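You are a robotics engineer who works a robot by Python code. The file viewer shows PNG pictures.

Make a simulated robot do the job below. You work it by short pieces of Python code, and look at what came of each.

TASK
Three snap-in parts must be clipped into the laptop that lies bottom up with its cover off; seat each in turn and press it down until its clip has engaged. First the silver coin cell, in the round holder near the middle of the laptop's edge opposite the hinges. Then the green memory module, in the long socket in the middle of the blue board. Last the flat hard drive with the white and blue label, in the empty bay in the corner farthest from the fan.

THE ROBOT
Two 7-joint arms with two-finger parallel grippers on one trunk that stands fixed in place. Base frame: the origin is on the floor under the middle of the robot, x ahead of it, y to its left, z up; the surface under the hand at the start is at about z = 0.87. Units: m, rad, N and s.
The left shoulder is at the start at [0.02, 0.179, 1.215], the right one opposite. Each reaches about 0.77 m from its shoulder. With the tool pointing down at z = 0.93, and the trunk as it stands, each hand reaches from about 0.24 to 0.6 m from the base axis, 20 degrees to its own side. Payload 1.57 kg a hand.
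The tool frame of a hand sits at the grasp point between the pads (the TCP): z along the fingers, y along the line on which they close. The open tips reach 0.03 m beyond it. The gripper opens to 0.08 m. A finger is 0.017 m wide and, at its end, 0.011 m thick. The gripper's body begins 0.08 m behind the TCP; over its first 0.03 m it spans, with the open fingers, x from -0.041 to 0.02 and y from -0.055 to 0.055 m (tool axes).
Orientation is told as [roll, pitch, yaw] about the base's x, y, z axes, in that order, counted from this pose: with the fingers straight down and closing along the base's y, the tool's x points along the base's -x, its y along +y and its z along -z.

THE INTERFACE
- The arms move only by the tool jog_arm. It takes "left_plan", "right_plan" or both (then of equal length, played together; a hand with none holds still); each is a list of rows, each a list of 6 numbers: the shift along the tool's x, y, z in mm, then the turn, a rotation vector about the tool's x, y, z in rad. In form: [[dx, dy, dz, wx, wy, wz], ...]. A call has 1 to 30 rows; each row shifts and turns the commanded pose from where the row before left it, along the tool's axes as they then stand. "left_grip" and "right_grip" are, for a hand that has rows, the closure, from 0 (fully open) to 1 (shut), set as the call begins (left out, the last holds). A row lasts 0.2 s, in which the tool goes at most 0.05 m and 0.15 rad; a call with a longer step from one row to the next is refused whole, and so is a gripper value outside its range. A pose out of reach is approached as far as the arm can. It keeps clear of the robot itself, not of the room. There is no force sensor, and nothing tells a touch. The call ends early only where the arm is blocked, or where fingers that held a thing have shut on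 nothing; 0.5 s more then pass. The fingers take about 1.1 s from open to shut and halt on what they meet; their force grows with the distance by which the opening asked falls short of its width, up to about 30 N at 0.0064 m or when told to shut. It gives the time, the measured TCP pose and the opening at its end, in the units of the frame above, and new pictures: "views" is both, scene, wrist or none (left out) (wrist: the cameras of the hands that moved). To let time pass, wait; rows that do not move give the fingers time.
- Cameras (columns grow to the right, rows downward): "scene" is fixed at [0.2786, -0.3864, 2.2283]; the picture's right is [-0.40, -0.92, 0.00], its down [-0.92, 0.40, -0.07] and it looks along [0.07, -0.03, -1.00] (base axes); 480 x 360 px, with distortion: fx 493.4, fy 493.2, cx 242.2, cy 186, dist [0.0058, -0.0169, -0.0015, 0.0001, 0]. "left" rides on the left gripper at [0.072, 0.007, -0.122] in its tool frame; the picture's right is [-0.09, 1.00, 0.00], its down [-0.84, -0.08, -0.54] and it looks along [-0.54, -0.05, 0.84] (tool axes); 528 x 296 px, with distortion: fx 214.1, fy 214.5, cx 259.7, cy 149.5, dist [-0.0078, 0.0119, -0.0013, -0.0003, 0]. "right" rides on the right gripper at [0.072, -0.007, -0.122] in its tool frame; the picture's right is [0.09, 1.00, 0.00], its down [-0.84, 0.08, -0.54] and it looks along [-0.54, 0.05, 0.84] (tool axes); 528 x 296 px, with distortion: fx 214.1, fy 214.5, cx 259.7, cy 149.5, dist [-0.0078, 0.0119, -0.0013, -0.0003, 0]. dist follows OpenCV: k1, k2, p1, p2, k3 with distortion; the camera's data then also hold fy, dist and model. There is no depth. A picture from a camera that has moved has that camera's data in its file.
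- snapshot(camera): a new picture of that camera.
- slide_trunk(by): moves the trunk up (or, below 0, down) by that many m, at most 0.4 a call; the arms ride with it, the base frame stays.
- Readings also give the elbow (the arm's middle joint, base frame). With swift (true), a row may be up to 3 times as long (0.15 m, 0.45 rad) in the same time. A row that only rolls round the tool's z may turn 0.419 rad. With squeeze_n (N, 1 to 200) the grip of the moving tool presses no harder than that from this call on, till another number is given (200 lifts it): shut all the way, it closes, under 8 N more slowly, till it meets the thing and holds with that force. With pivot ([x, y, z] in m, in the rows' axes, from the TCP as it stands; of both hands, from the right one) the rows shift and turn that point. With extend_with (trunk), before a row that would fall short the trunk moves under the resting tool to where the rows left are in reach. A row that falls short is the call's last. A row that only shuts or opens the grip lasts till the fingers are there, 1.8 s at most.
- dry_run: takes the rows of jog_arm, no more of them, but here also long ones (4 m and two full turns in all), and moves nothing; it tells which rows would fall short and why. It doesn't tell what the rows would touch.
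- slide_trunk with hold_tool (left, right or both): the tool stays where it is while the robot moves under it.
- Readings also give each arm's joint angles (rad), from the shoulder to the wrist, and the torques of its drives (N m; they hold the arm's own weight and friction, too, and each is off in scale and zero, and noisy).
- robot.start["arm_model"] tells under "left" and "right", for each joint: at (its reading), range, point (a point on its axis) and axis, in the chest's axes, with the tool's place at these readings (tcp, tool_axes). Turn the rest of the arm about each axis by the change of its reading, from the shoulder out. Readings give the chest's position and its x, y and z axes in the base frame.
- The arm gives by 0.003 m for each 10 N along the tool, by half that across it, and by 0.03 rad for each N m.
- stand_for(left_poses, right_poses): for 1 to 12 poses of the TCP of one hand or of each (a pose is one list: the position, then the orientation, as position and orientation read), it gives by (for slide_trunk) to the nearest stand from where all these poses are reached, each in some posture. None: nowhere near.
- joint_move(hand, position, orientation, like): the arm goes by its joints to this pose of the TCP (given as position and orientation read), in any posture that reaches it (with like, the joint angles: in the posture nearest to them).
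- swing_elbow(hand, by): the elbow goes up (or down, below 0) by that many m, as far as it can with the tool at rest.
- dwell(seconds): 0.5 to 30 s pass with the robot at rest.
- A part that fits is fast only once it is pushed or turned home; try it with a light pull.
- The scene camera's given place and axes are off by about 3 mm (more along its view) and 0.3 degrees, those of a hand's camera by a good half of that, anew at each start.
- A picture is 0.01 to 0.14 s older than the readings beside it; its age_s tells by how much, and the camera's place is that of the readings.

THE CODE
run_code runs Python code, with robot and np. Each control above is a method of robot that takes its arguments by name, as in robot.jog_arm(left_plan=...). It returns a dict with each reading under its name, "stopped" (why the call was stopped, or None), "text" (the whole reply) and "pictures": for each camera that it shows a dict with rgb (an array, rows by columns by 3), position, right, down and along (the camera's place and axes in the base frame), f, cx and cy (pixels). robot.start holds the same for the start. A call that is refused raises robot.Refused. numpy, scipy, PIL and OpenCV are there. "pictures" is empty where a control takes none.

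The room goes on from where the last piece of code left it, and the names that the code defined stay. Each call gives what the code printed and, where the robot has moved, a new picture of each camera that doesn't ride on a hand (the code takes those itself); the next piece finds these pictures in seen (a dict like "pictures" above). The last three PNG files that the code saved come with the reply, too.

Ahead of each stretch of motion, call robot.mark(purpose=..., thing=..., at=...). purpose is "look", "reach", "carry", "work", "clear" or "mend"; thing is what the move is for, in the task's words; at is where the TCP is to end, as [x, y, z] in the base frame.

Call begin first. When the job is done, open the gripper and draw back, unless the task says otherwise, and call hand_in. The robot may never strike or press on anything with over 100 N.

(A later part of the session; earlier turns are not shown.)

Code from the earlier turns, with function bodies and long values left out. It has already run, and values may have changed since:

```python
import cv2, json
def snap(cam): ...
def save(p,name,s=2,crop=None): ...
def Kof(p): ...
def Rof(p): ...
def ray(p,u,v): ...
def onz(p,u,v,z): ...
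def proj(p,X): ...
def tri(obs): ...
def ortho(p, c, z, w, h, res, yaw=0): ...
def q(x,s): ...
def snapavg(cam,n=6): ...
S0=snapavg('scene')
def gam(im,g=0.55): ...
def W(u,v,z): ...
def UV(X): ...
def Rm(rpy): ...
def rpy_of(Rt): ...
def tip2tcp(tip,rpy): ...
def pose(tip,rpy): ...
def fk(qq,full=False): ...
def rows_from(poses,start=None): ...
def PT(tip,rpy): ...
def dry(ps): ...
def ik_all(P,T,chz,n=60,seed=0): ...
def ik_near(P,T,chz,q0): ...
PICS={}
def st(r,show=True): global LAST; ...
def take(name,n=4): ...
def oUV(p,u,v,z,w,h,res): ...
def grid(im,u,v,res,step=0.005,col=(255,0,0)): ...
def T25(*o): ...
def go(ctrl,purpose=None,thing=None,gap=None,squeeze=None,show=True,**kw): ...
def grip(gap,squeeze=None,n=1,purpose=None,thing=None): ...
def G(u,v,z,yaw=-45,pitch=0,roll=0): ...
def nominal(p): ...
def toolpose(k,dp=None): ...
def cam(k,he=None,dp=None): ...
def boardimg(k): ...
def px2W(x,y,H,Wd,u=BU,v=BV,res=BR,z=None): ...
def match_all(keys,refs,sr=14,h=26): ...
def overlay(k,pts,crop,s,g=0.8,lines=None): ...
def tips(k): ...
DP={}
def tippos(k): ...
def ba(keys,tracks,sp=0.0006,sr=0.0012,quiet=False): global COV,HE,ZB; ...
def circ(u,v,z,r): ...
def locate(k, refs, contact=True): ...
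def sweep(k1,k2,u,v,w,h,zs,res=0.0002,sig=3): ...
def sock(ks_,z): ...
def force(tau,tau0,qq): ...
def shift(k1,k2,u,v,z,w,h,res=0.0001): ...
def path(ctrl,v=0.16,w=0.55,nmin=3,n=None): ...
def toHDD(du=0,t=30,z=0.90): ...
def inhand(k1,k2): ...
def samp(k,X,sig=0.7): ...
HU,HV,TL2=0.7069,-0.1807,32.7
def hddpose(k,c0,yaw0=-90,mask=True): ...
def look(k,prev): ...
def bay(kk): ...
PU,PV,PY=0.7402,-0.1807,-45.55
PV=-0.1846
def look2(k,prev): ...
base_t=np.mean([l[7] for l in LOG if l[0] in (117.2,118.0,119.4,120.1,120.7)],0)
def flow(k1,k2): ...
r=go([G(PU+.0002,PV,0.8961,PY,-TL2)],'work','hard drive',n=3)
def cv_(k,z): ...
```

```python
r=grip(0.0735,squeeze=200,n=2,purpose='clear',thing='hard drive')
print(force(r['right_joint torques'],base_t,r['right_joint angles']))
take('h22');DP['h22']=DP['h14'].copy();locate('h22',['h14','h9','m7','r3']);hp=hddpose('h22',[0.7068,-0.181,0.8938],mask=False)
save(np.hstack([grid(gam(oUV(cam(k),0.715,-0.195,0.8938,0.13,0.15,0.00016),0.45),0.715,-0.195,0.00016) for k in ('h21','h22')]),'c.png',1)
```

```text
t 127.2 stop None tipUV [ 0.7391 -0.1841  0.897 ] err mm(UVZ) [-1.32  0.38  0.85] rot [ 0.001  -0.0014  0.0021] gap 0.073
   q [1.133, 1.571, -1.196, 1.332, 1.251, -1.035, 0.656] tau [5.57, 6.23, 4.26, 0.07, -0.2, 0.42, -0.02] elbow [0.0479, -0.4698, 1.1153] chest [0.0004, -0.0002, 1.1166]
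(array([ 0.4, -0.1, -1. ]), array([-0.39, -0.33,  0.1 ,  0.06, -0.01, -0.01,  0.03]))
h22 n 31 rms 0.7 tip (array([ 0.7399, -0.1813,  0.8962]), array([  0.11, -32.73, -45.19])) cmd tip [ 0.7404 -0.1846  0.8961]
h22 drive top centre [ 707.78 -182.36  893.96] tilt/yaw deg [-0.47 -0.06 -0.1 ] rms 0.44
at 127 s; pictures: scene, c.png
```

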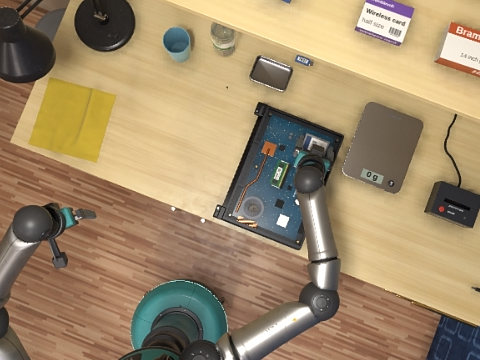

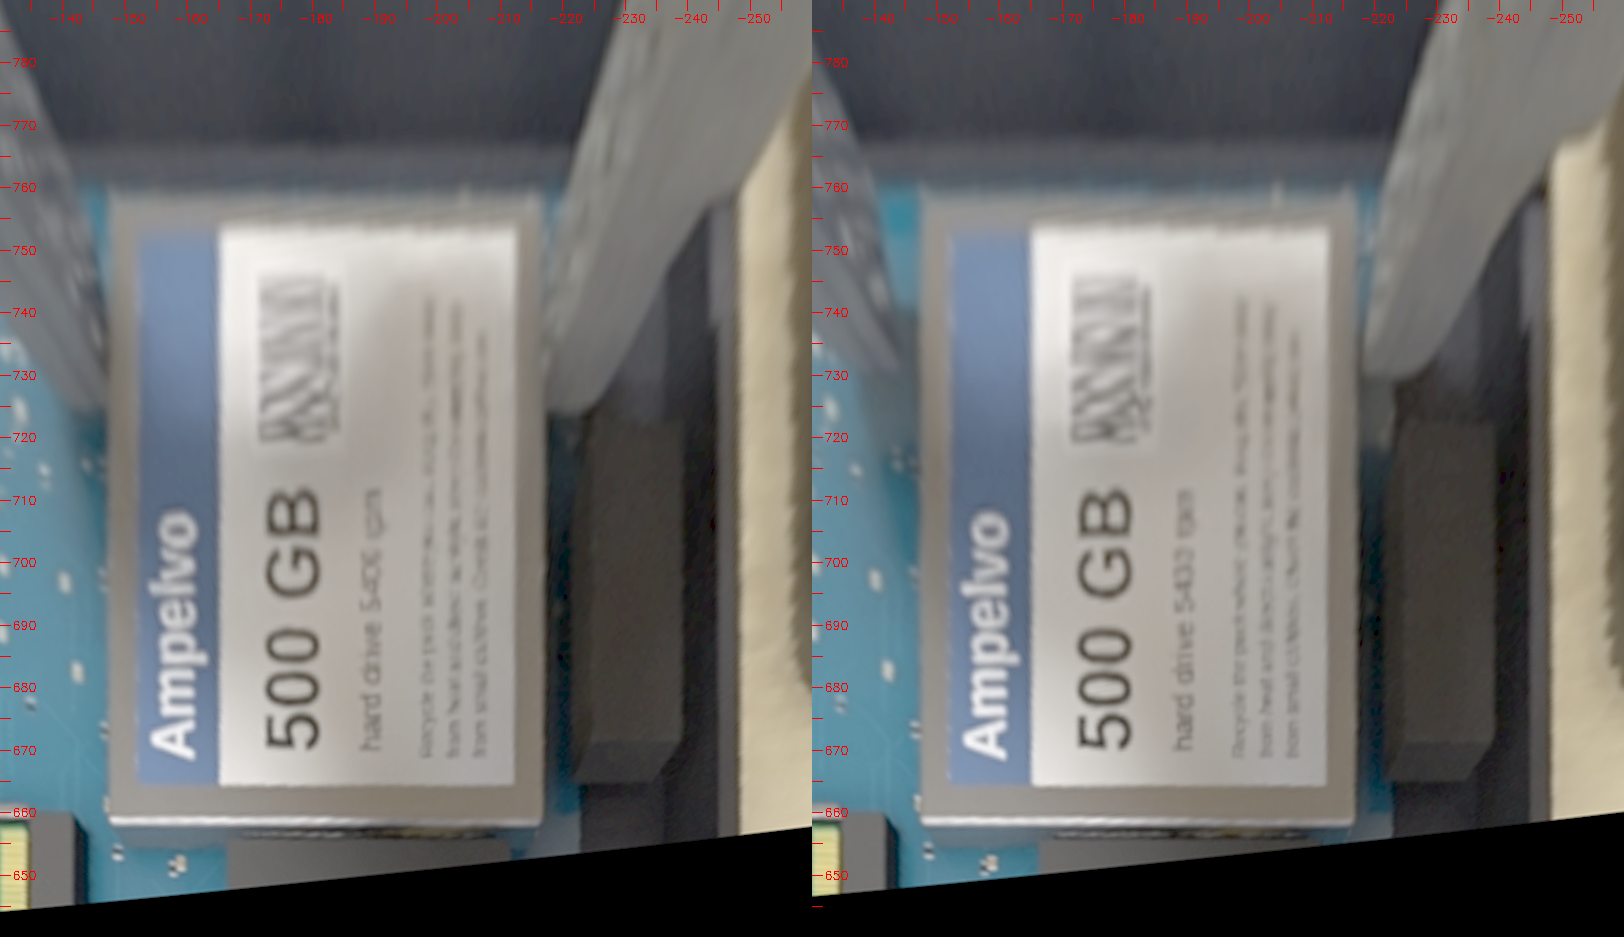

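```python
go([G(PU,PV,0.95,PY,-TL2),G(0.68,-0.18,1.0,-45,-18),G(0.56,-0.17,1.02,-45,0)],'clear','hard drive',gap=0.08)
p=take('f0');DP['f0']=DP['h14'].copy()*0.6;locate('f0',['r6','m2','m7','r2'])
save(gam(p['rgb'],0.75),'r.png',3)
save(np.hstack([grid(gam(oUV(cam(k),0.655,-0.16,0.8925,0.17,0.24,0.00022),0.6),0.655,-0.16,0.00022) for k in ('m12','f0')]),'c.png',1)
S2=snapavg('scene',2);save(np.hstack([S0['rgb'],S2['rgb']]),'s.png',2)
```

```text
t 130.2 stop None tipUV [ 0.5593 -0.1692  1.0195] err mm(UVZ) [-0.75  0.79 -0.5 ] rot [-0.0007 -0.0021  0.0034] gap 0.08
   q [1.166, 1.604, -0.703, 1.534, 1.566, -2.03, 0.716] tau [5.06, 5.48, 3.83, 0.29, 0.09, 0.09, -0.09] elbow [0.0353, -0.4725, 1.1398] chest [-0.0, 0.0007, 1.1228]
f0 n 71 rms 0.82 tip (array([ 0.5588, -0.1681,  1.019 ]), array([  0.12,  -0.34, -44.39])) cmd tip [ 0.56 -0.17  1.02]
at 130 s; pictures: scene, r.png, c.png, s.png
```

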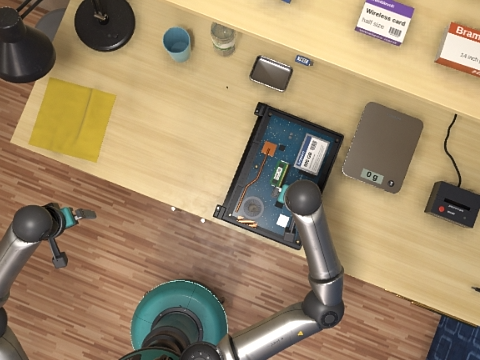

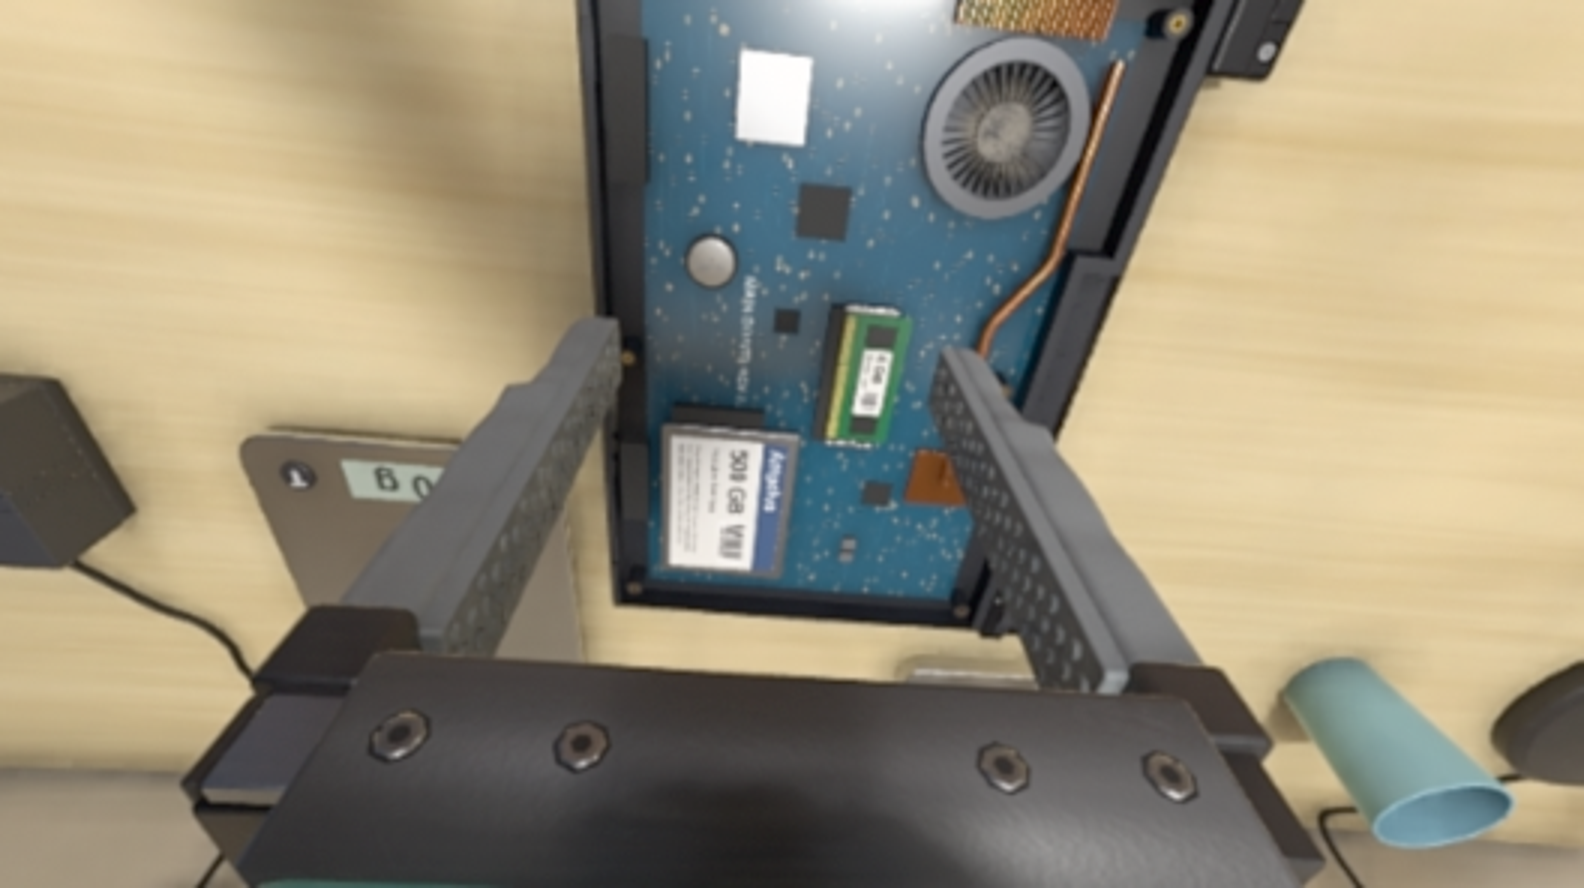

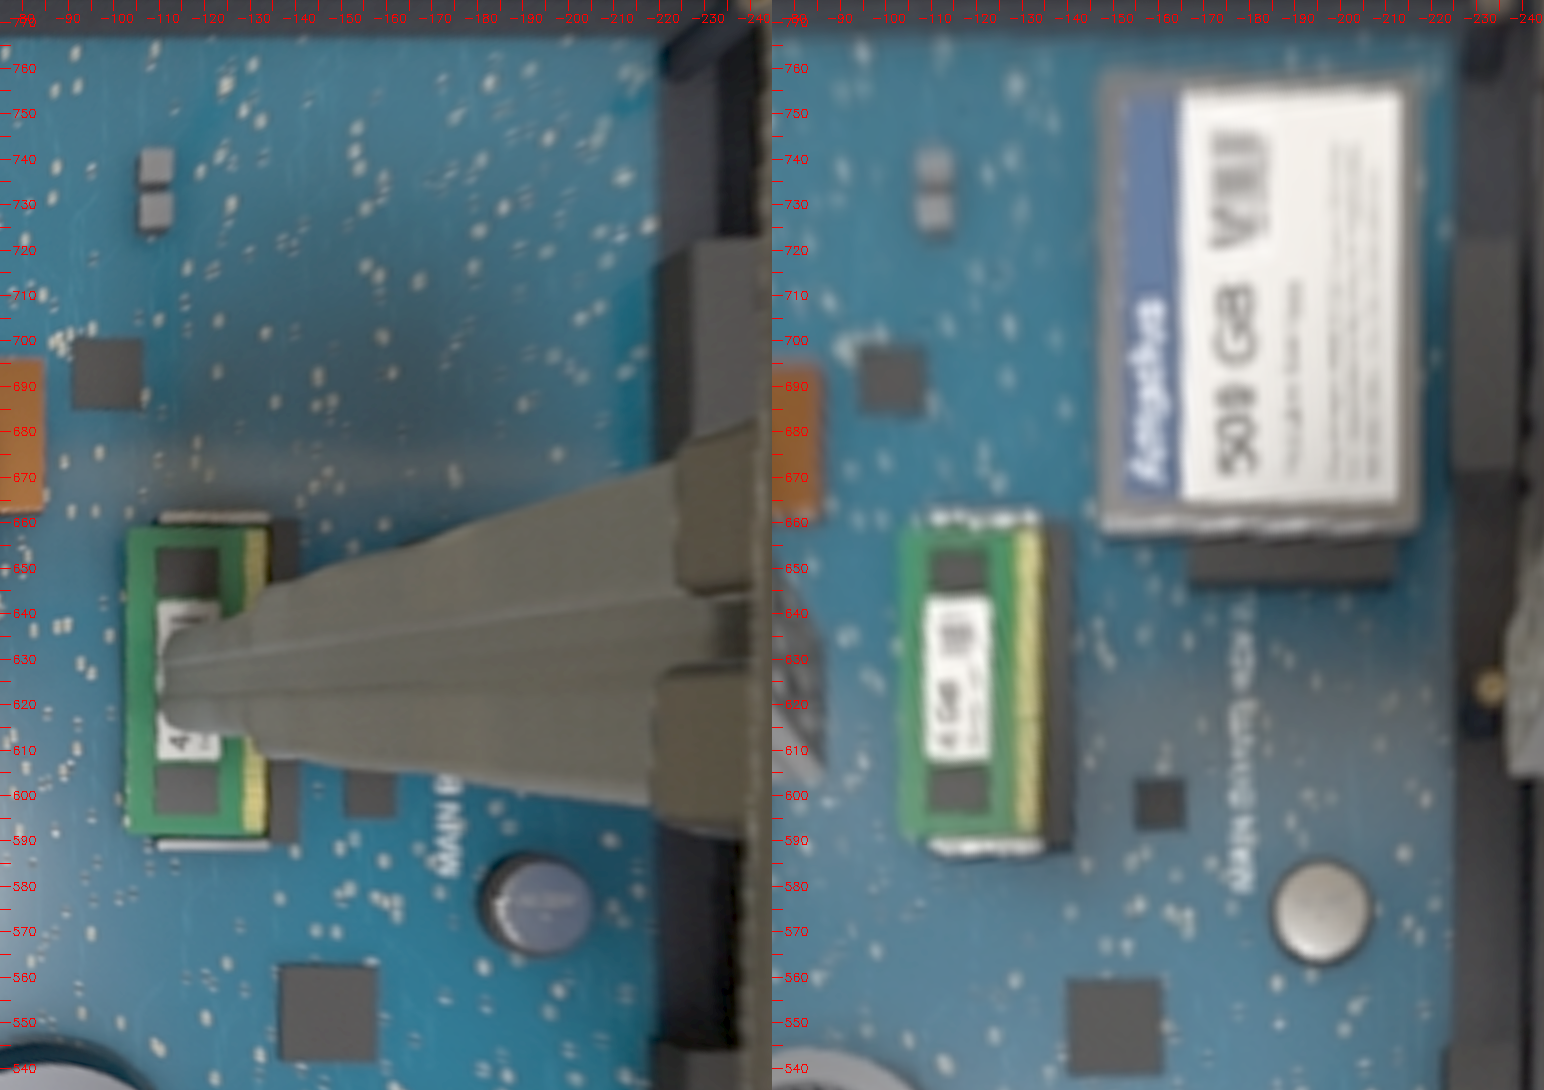

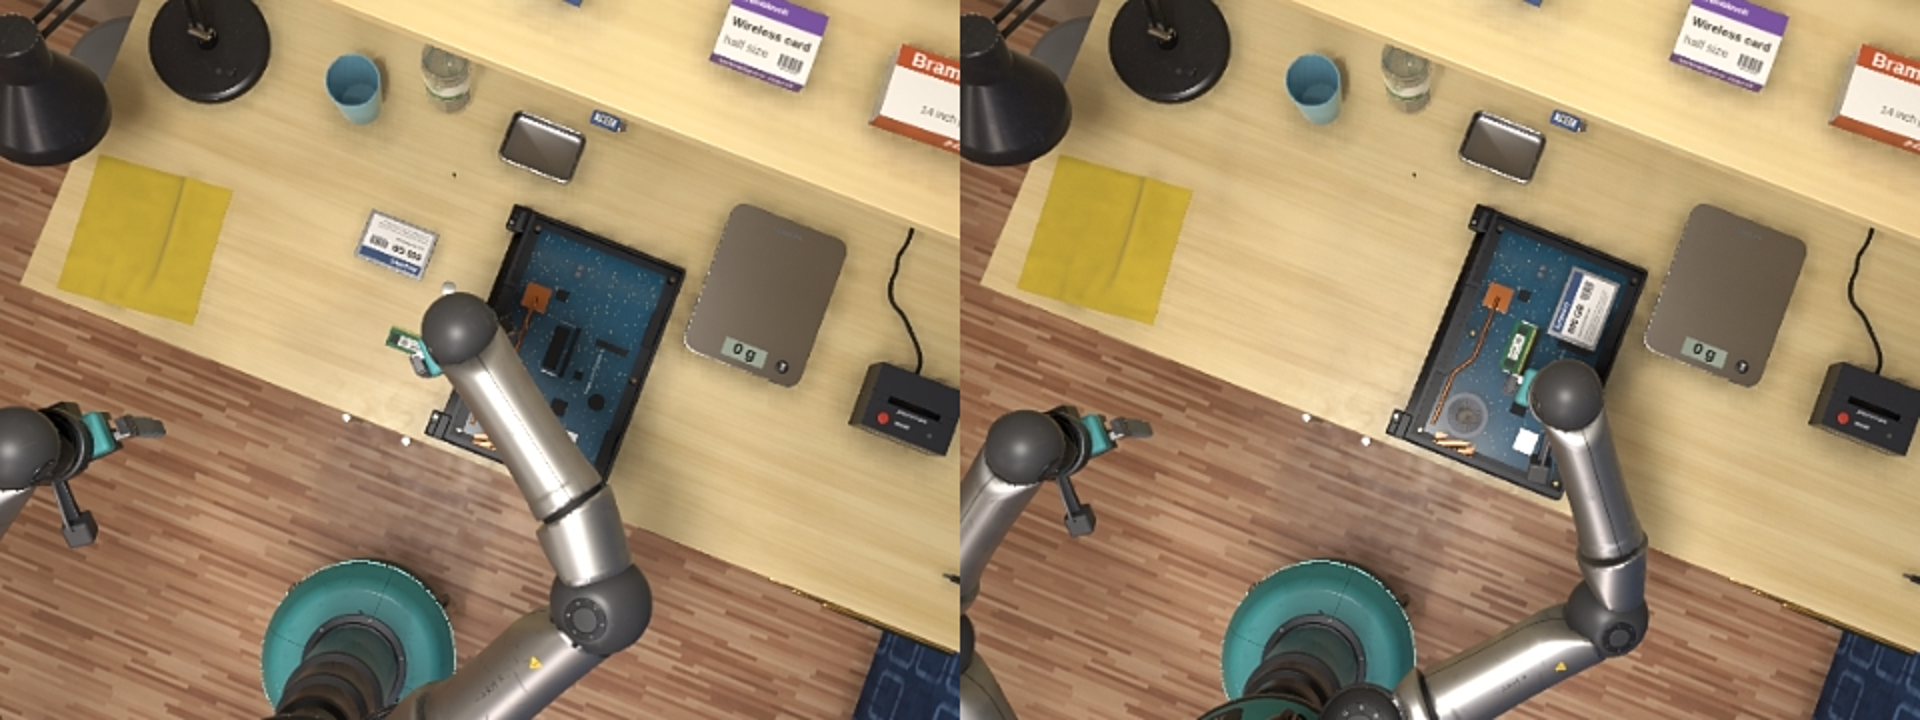

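Request:
hand_in()

```text
Handed in.
```

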